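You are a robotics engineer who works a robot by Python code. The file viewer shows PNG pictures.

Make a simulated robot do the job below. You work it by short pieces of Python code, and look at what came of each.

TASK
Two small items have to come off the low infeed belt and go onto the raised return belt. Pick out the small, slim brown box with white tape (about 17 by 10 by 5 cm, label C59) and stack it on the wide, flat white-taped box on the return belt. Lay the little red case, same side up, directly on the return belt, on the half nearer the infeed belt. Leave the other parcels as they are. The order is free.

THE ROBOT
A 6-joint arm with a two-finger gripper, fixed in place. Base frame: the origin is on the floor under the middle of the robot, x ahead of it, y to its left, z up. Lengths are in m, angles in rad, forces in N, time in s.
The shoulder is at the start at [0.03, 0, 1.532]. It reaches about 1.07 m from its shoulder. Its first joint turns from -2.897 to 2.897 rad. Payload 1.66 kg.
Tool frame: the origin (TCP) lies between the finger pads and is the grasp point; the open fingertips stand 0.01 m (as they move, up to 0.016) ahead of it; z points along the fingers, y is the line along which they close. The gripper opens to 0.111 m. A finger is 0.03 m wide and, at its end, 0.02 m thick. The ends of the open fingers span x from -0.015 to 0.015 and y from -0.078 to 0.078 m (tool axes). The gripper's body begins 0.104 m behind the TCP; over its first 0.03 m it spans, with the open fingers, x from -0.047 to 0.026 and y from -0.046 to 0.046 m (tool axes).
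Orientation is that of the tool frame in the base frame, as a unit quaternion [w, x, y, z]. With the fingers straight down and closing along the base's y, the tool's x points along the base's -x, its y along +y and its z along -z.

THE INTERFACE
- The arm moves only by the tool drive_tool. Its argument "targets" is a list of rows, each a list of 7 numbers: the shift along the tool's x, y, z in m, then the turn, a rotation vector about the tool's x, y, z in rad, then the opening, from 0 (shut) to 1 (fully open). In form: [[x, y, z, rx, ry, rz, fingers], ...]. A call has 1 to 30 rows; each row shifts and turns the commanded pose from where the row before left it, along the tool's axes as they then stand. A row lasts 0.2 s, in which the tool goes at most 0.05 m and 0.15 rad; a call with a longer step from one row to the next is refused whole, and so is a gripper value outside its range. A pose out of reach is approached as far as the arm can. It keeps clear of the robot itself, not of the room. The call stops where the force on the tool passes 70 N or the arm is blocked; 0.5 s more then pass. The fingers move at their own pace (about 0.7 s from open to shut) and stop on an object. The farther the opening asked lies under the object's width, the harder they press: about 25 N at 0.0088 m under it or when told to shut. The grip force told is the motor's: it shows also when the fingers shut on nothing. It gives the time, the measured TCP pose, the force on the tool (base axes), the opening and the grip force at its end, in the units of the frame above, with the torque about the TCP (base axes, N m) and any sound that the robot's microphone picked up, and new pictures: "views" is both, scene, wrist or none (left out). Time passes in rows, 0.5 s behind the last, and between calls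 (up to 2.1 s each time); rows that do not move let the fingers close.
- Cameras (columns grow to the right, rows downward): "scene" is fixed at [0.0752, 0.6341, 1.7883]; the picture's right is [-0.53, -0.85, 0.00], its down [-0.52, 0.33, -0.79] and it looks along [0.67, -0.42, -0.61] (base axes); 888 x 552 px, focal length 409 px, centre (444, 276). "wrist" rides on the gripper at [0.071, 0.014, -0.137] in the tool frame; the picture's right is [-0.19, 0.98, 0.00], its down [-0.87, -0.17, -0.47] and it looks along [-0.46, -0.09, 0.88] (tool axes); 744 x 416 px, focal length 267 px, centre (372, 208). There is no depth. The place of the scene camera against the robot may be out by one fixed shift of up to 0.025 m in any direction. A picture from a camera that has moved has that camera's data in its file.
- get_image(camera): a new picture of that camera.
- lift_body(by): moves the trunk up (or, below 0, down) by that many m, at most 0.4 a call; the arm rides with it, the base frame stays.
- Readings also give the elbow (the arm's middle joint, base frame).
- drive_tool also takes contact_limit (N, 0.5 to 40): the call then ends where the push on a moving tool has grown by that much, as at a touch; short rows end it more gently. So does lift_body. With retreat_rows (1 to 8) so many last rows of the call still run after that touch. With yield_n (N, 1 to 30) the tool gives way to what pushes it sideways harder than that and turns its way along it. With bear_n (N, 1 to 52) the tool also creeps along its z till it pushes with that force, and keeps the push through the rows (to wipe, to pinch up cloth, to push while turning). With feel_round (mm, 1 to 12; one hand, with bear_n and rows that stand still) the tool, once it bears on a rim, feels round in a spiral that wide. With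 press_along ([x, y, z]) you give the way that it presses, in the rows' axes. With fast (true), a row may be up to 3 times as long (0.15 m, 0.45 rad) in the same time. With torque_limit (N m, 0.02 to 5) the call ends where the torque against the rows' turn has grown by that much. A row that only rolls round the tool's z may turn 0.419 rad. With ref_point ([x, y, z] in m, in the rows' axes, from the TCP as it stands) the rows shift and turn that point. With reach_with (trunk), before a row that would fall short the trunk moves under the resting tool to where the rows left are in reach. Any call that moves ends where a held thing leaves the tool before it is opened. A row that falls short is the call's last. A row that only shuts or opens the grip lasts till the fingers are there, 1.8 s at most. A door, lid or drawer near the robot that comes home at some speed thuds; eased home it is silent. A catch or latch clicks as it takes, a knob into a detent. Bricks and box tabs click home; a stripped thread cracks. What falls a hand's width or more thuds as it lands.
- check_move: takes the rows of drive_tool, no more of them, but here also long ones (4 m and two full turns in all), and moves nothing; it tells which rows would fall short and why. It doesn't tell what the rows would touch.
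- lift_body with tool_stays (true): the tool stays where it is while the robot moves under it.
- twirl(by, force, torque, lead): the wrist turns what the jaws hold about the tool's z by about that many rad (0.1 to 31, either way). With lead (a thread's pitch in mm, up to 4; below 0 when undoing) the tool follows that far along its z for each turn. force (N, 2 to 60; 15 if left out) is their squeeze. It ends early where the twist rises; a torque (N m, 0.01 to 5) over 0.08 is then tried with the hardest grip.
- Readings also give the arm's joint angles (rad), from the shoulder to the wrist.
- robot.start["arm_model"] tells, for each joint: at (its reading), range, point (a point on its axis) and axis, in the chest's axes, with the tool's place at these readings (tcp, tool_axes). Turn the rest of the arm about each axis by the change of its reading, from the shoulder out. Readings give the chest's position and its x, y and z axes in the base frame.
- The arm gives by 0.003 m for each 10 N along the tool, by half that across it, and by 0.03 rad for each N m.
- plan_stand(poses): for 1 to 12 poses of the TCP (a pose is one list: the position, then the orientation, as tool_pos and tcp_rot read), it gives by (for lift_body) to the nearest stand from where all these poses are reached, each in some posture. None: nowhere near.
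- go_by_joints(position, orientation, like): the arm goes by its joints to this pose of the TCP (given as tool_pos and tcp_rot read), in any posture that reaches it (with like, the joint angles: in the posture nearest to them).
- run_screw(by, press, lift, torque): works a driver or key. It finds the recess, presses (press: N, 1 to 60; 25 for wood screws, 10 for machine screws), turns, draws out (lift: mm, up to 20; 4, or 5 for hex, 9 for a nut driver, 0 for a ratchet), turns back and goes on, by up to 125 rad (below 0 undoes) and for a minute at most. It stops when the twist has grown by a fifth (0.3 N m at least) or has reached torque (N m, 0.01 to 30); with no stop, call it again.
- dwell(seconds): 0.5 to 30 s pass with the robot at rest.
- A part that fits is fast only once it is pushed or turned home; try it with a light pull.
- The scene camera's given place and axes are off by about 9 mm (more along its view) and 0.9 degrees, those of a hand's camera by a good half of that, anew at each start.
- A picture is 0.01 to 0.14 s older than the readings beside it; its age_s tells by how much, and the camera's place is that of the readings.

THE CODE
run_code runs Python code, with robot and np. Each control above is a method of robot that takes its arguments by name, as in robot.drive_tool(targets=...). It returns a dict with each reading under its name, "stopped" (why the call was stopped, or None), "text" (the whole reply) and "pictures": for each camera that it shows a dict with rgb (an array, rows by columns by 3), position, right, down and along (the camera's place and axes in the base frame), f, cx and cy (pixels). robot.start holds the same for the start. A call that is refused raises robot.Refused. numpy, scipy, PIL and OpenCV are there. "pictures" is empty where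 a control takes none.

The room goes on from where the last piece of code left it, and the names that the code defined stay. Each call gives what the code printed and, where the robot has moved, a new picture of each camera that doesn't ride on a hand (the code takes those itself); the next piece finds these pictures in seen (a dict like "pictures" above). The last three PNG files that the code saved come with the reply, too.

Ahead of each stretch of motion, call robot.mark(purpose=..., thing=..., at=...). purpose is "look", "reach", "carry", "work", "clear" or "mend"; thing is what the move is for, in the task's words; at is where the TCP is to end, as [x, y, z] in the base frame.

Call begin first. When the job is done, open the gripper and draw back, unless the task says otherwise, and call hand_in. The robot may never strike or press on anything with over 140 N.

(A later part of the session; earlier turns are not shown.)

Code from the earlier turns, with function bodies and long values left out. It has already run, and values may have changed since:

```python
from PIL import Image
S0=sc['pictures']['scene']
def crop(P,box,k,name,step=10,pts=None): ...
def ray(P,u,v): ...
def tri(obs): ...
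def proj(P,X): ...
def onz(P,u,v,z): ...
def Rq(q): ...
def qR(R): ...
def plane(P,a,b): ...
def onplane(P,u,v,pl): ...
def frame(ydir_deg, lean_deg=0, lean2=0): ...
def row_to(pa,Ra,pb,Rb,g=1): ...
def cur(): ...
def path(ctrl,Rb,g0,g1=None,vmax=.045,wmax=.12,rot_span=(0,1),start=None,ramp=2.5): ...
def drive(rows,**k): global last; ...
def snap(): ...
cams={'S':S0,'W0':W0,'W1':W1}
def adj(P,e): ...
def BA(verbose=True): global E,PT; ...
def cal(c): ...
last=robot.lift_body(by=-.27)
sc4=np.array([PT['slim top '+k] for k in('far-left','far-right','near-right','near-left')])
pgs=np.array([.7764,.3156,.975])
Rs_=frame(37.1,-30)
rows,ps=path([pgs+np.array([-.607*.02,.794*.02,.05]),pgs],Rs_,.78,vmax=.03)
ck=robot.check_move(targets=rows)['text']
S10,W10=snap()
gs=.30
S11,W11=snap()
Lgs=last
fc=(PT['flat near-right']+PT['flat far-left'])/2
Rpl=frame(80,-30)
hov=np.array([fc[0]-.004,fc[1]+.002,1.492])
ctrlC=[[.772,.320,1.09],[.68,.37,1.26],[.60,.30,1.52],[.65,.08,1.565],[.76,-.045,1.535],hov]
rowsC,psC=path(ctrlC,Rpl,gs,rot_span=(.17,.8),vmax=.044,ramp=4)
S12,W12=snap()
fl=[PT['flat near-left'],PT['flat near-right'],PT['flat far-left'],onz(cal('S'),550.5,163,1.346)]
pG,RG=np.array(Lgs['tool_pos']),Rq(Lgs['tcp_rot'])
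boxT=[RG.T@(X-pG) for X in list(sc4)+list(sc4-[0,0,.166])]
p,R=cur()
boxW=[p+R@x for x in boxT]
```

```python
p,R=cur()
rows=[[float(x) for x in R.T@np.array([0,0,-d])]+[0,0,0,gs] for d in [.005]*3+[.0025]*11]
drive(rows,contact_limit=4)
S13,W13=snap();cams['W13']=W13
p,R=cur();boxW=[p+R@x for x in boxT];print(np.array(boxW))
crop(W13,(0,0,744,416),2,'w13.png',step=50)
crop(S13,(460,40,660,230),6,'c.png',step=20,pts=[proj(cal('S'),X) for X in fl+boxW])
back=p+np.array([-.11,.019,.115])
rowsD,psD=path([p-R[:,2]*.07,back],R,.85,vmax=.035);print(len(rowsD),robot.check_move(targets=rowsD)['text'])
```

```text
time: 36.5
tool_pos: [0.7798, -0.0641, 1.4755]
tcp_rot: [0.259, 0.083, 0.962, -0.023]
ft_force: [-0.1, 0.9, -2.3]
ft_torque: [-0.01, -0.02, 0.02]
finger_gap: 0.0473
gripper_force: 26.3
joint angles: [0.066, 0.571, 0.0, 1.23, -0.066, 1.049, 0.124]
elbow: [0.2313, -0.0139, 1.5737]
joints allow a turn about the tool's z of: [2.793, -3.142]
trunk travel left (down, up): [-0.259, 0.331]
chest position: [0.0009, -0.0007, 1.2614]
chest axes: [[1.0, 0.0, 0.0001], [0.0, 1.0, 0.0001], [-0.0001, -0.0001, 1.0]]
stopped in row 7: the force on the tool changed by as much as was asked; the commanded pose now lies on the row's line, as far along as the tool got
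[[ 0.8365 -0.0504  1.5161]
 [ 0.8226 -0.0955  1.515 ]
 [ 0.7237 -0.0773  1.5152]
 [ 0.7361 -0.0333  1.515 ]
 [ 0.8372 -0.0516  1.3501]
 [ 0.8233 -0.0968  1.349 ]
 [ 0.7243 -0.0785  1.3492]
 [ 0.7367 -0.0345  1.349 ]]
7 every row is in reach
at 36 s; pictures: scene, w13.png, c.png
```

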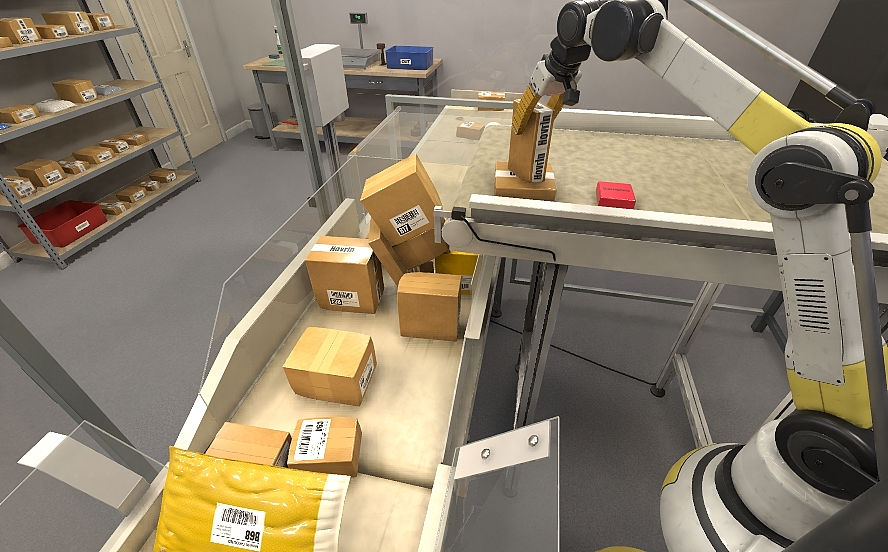

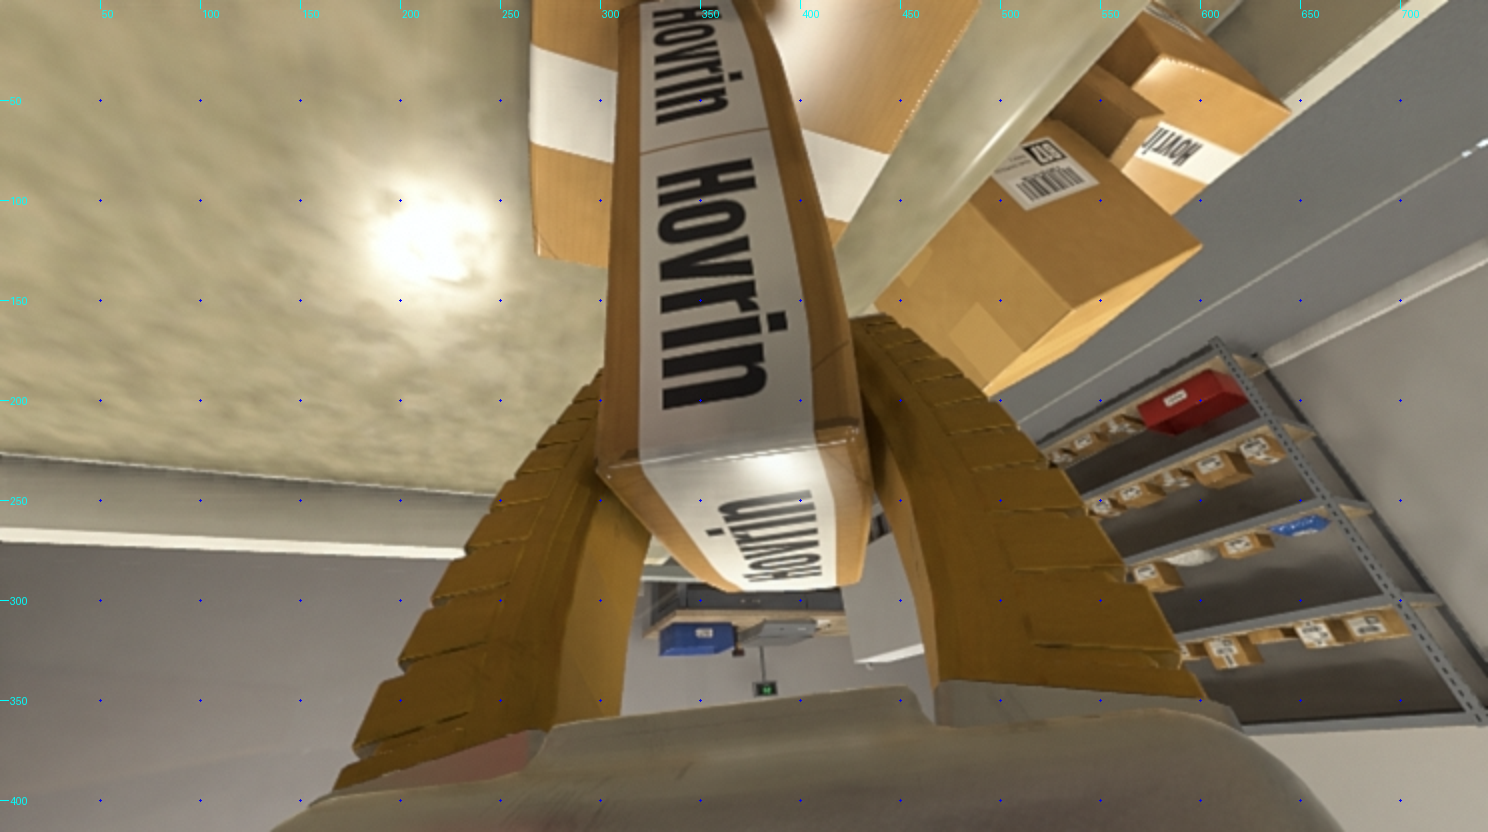

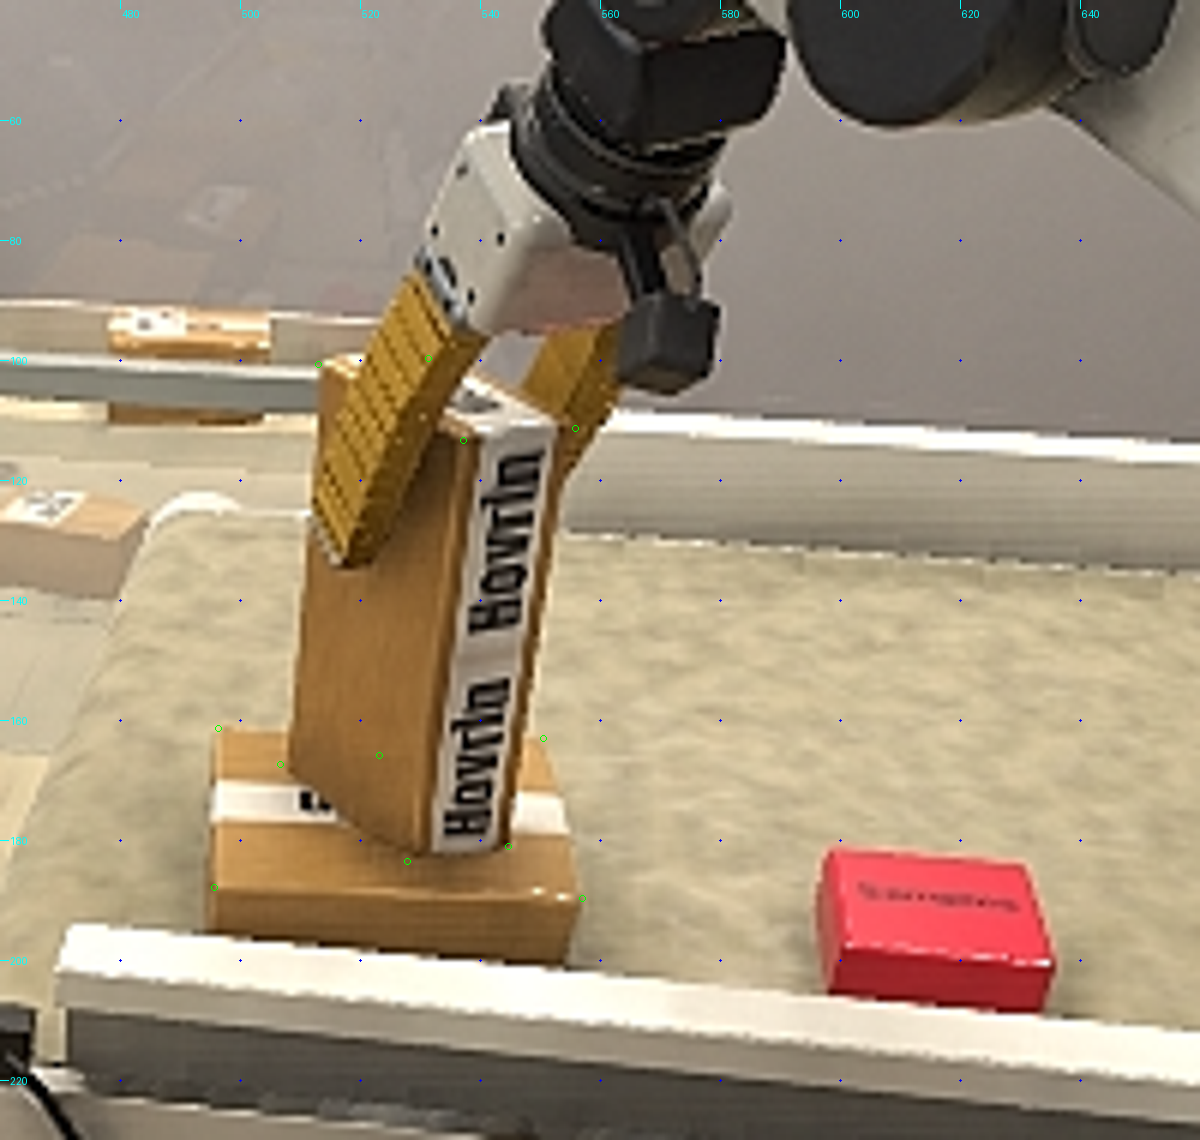

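```python
p,R=cur()
rows=[[float(x) for x in R.T@np.array([0,0,-d])]+[0,0,0,gs] for d in [.001]*7]
drive(rows,contact_limit=5)
S14,W14=snap()
crop(S14,(460,40,660,230),6,'c.png',step=20)
```

```text
time: 37.6
tool_pos: [0.7798, -0.065, 1.4764]
tcp_rot: [0.259, 0.083, 0.962, -0.023]
ft_force: [1.3, 0.0, 0.6]
ft_torque: [0.08, -0.03, -0.04]
finger_gap: 0.0473
gripper_force: 26.6
joint angles: [0.068, 0.569, 0.0, 1.234, -0.063, 1.047, 0.122]
elbow: [0.2287, -0.013, 1.5753]
joints allow a turn about the tool's z of: [2.793, -3.142]
trunk travel left (down, up): [-0.259, 0.331]
chest position: [0.001, -0.0007, 1.2614]
chest axes: [[1.0, 0.0, 0.0], [0.0, 1.0, 0.0], [0.0, 0.0, 1.0]]
stopped in row 3: the force on the tool changed by as much as was asked; the commanded pose now lies on the row's line, as far along as the tool got
at 38 s; pictures: scene, c.png
```

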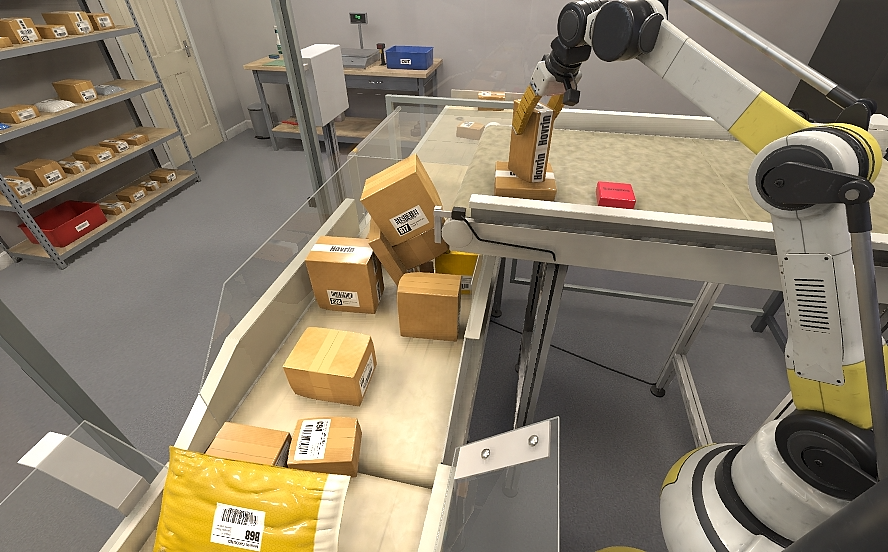

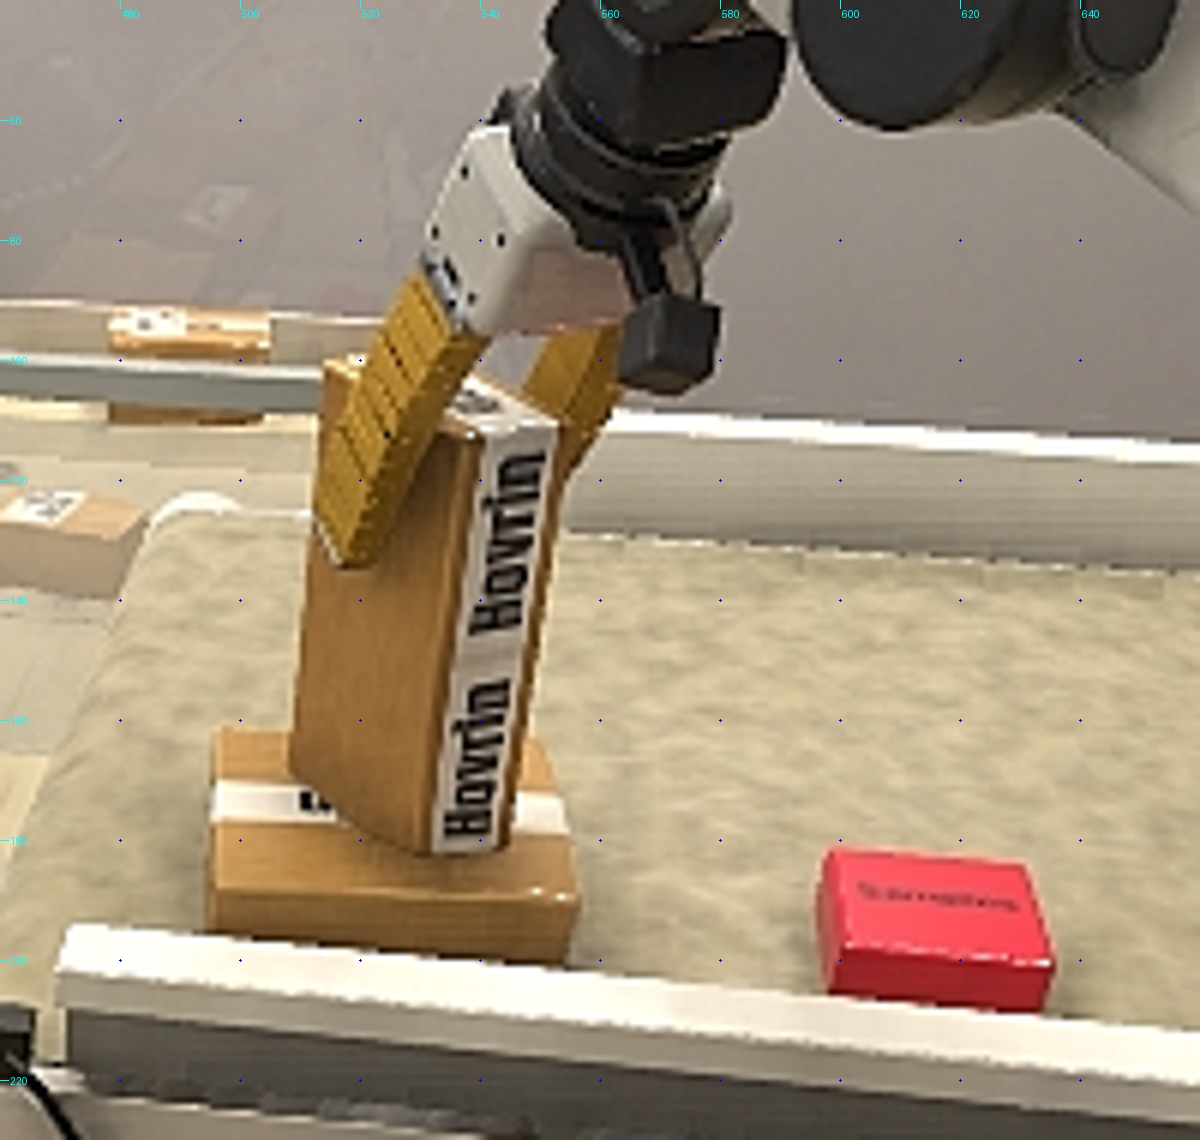

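```python
p,R=cur();back=p+np.array([-.135,.024,.135])
robot.mark(purpose='clear',thing='small, slim brown box with white tape (C59)',at=[float(x) for x in back])
drive([[0,0,0,0,0,0,.48],[0,0,0,0,0,0,1]])
S15,W15=snap()
crop(S15,(460,40,660,230),6,'c.png',step=20)
crop(W15,(0,0,744,416),2,'w15.png',step=50)
```

```text
time: 39.2
tool_pos: [0.7809, -0.0633, 1.4756]
tcp_rot: [0.258, 0.083, 0.962, -0.023]
ft_force: [0.8, 0.2, 0.3]
mean force: [0.02, -0.15, 0.11]
ft_torque: [-0.01, -0.01, -0.01]
finger_gap: 0.1109
gripper_force: 0.1
joint angles: [0.066, 0.574, 0.0, 1.23, -0.065, 1.049, 0.124]
elbow: [0.2331, -0.0157, 1.5777]
joints allow a turn about the tool's z of: [2.793, -3.142]
trunk travel left (down, up): [-0.259, 0.331]
chest position: [0.001, -0.0006, 1.2614]
chest axes: [[1.0, 0.0, 0.0], [0.0, 1.0, 0.0], [0.0, 0.0, 1.0]]
at 39 s; pictures: scene, c.png, w15.png
```

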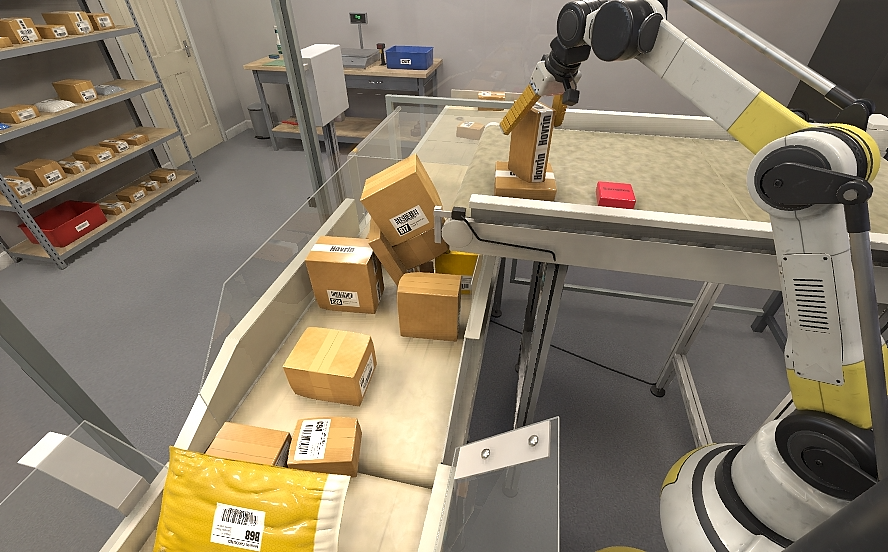

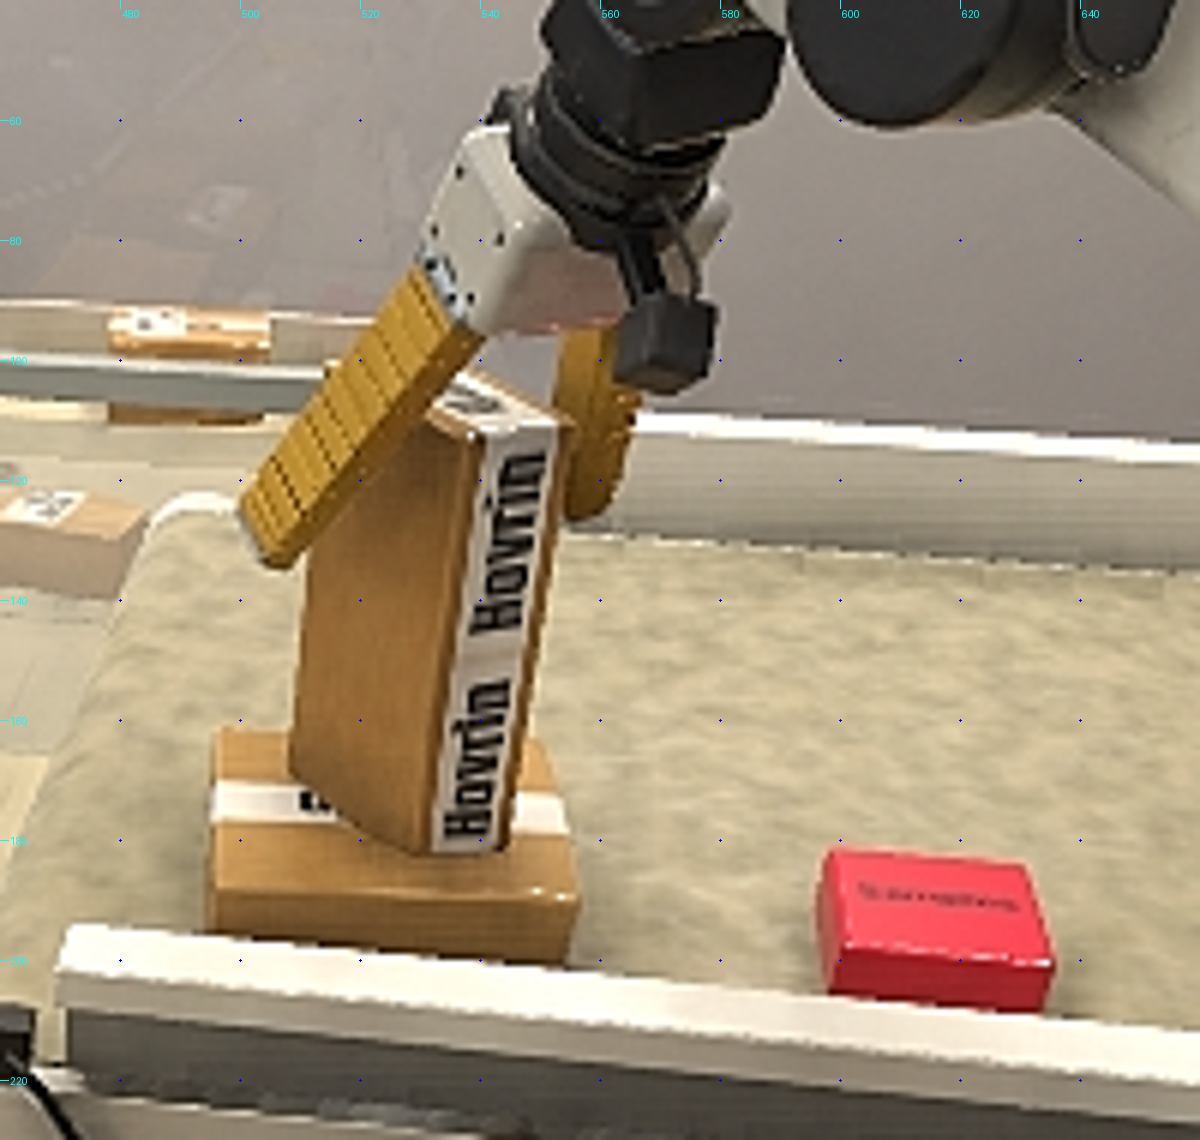

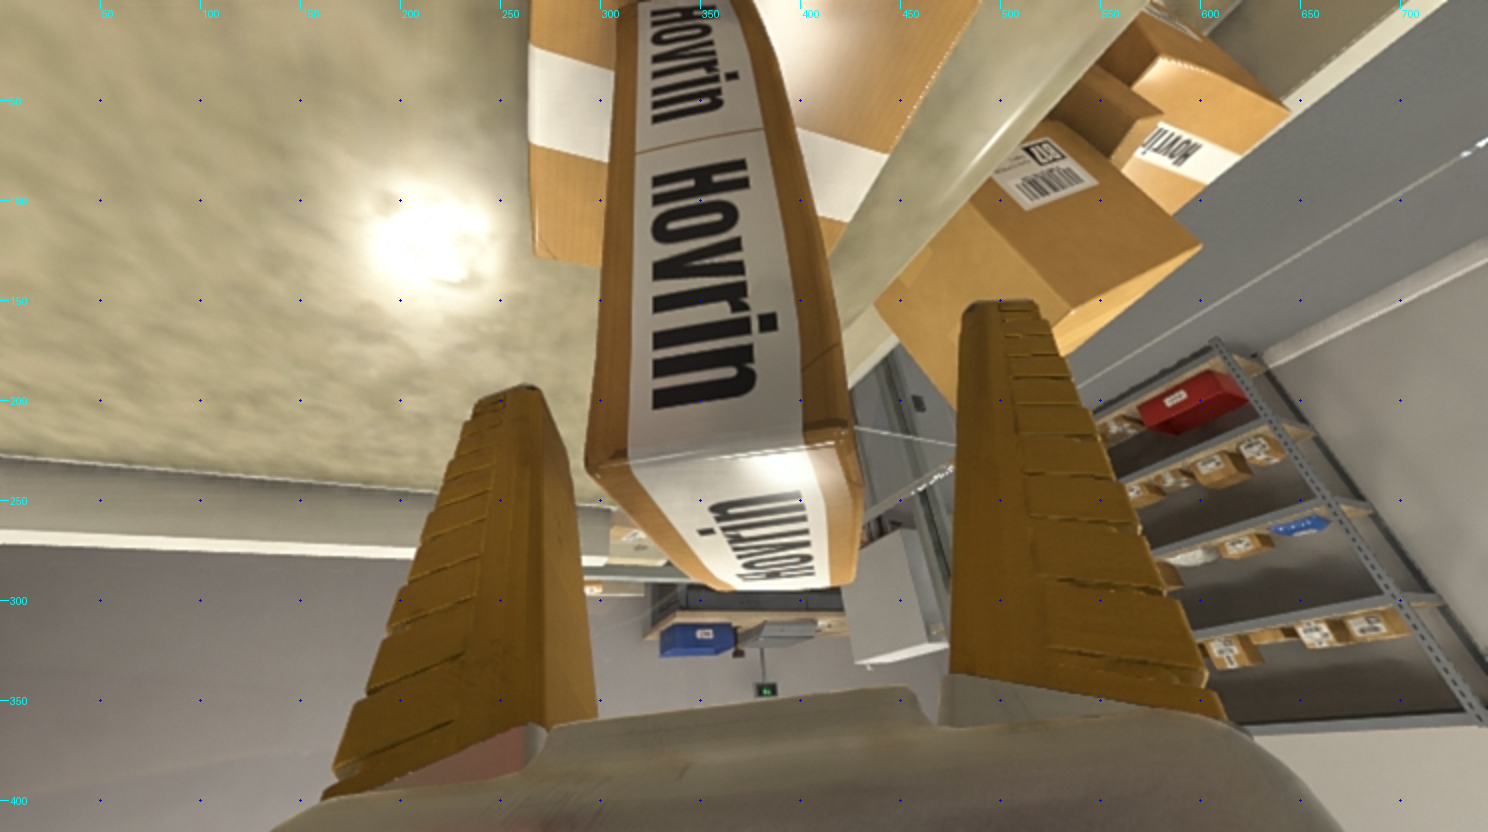

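```python
p,R=cur()
rowsD,psD=path([p-R[:,2]*.07,back],R,1,vmax=.04);ck=robot.check_move(targets=rowsD)['text'];print(len(rowsD),ck)
if ck.startswith('every'): drive(rowsD)
S16,W16=snap();cams['W16']=W16
crop(S16,(460,40,660,230),6,'c.png',step=20)
crop(W16,(0,0,744,416),2,'w16.png',step=50)
d=np.abs(S16['rgb'].astype(int)-S0['rgb'].astype(int)).max(2);Image.fromarray(np.clip(d*3,0,255).astype('uint8')).resize((1332,828)).save('diff.png')
sf=lambda q:round(float(-((q[0]-.739)+(q[1]-.135))*.707),3)
print('belt ends s',sf(onz(cal('S'),453,205,1.31)),sf(onz(cal('S'),875,152,1.31)),'red s',[sf(onz(cal('S'),*uv,1.338)) for uv in[(598,181),(631,184),(636,200.5),(600,198)]])
```

```text
7 every row is in reach
time: 41.1
tool_pos: [0.6442, -0.0422, 1.6107]
tcp_rot: [0.258, 0.083, 0.962, -0.023]
ft_force: [0.3, 0.1, -1.4]
ft_torque: [0.0, -0.02, 0.0]
finger_gap: 0.1109
gripper_force: 0.1
joint angles: [0.038, 0.316, 0.0, 0.92, -0.08, 1.051, 0.155]
elbow: [0.1461, -0.0061, 1.62]
joints allow a turn about the tool's z of: [2.793, -3.142]
trunk travel left (down, up): [-0.259, 0.331]
chest position: [0.0009, -0.0005, 1.2614]
chest axes: [[1.0, 0.0, 0.0], [0.0, 1.0, -0.0001], [0.0, 0.0001, 1.0]]
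belt ends s -0.049 1.155 red s [0.294, 0.373, 0.372, 0.291]
at 41 s; pictures: scene, c.png, w16.png, diff.png
```

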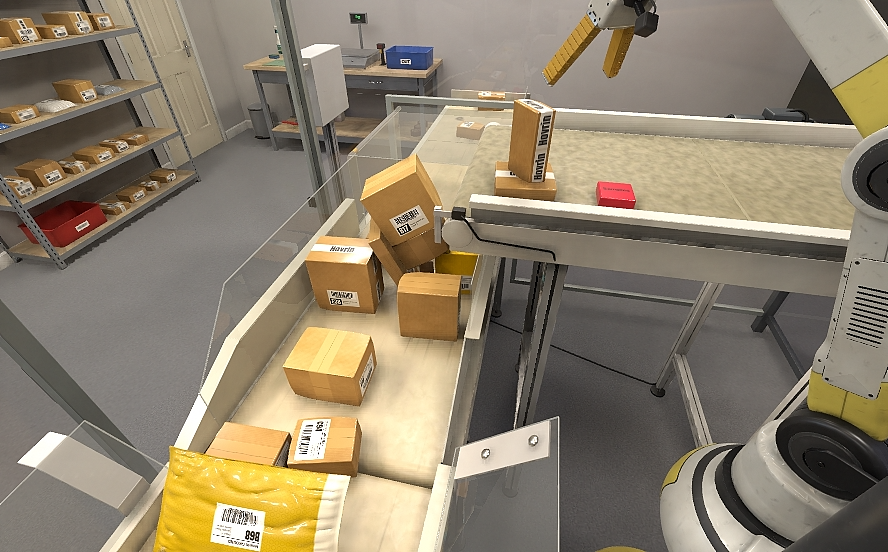

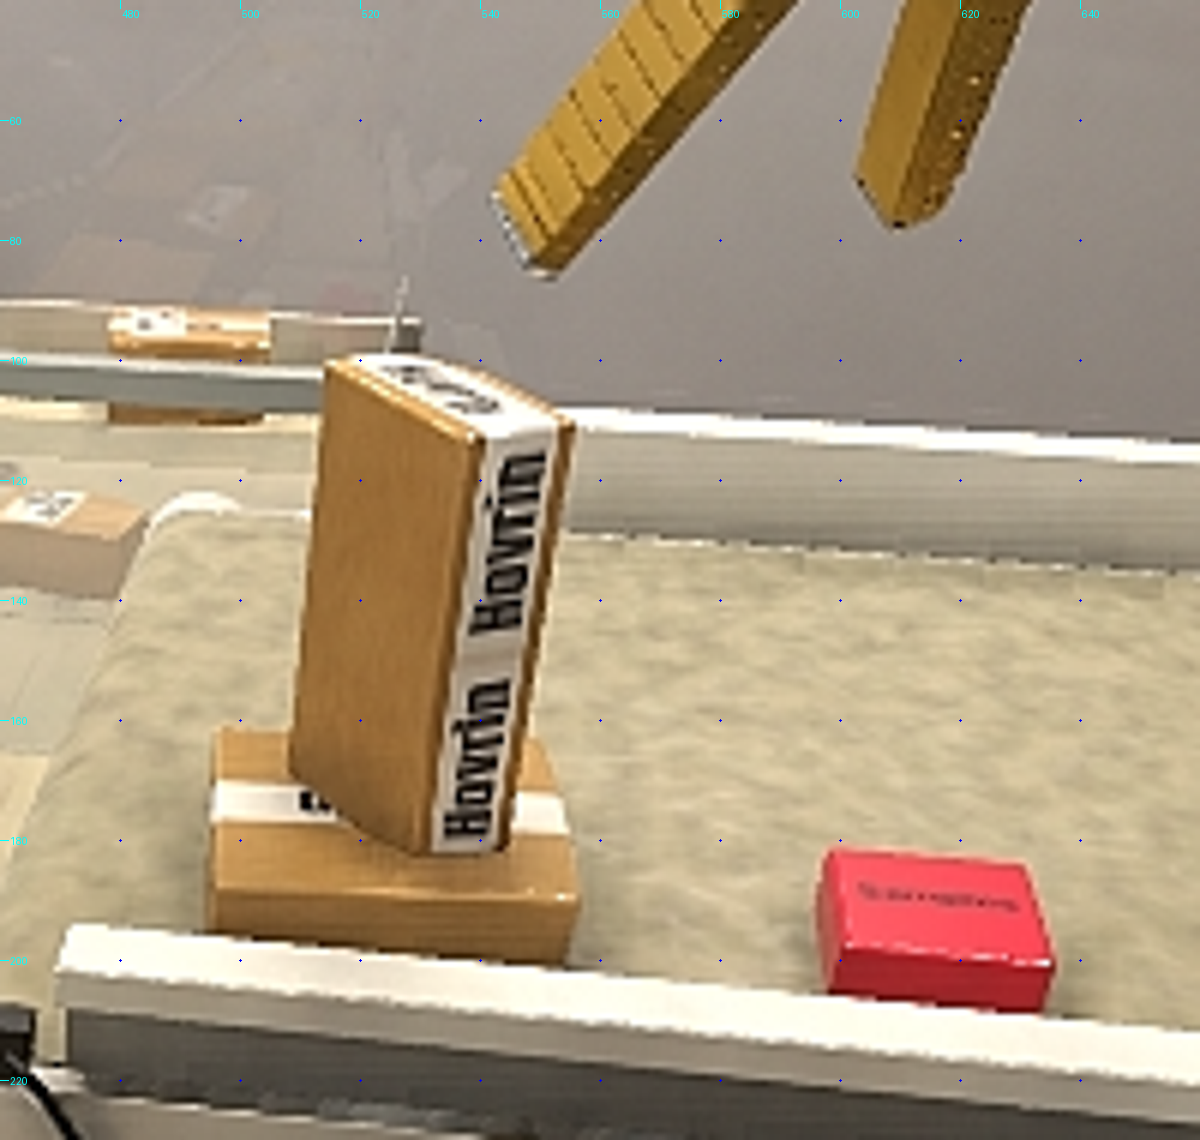

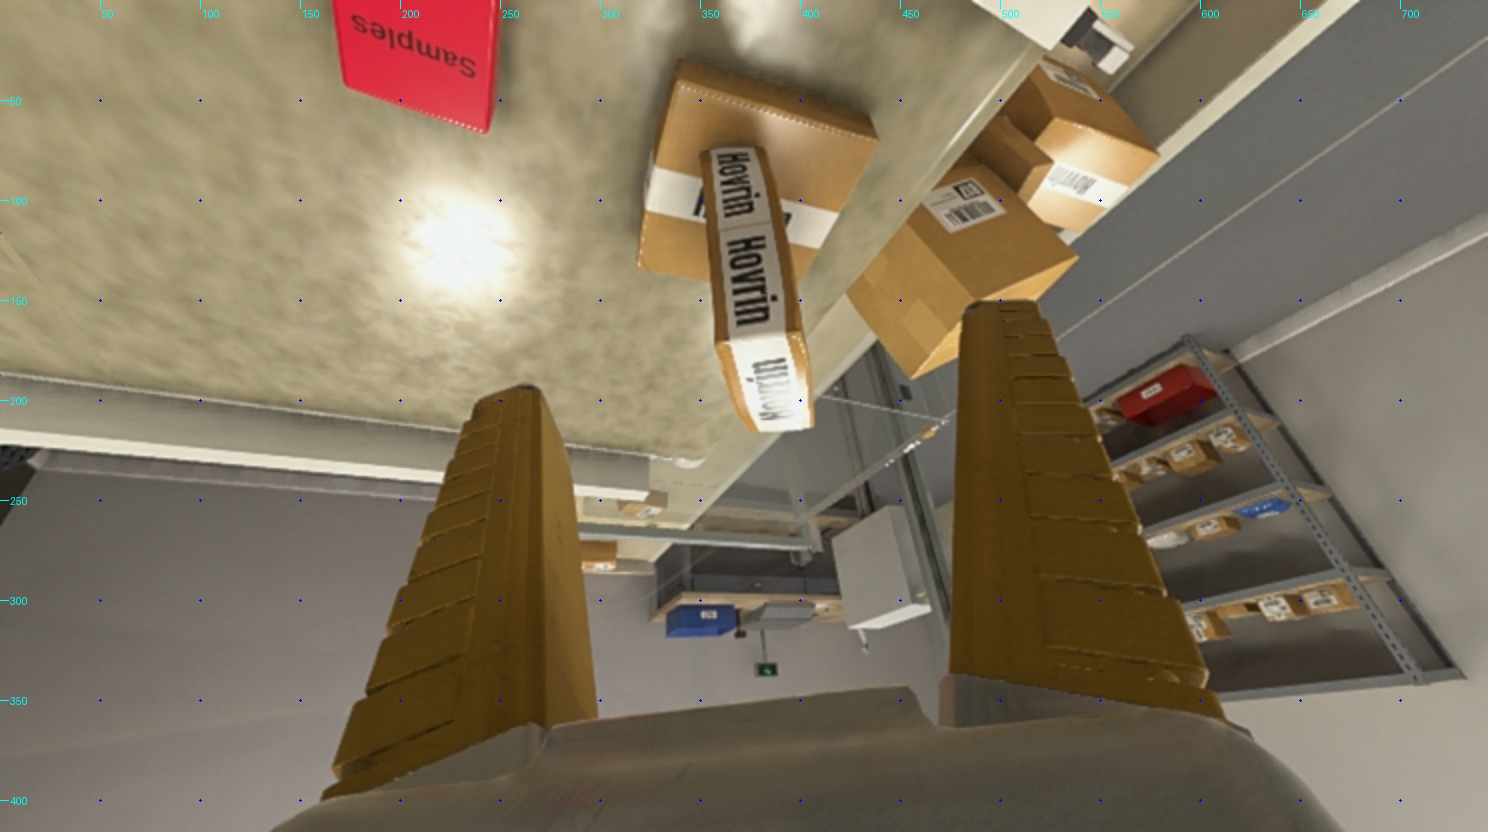

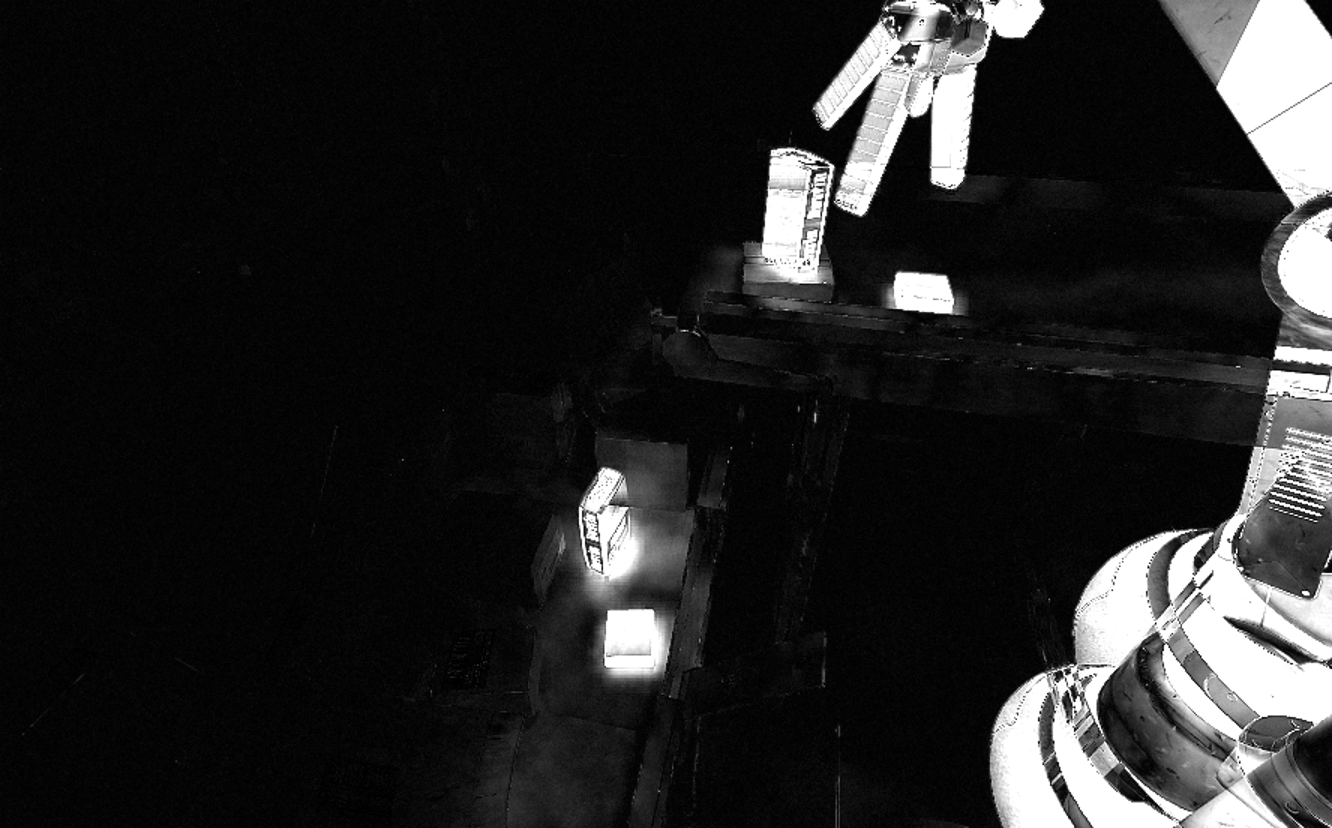

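Request:
hand_in()

```text
Handed in.
```

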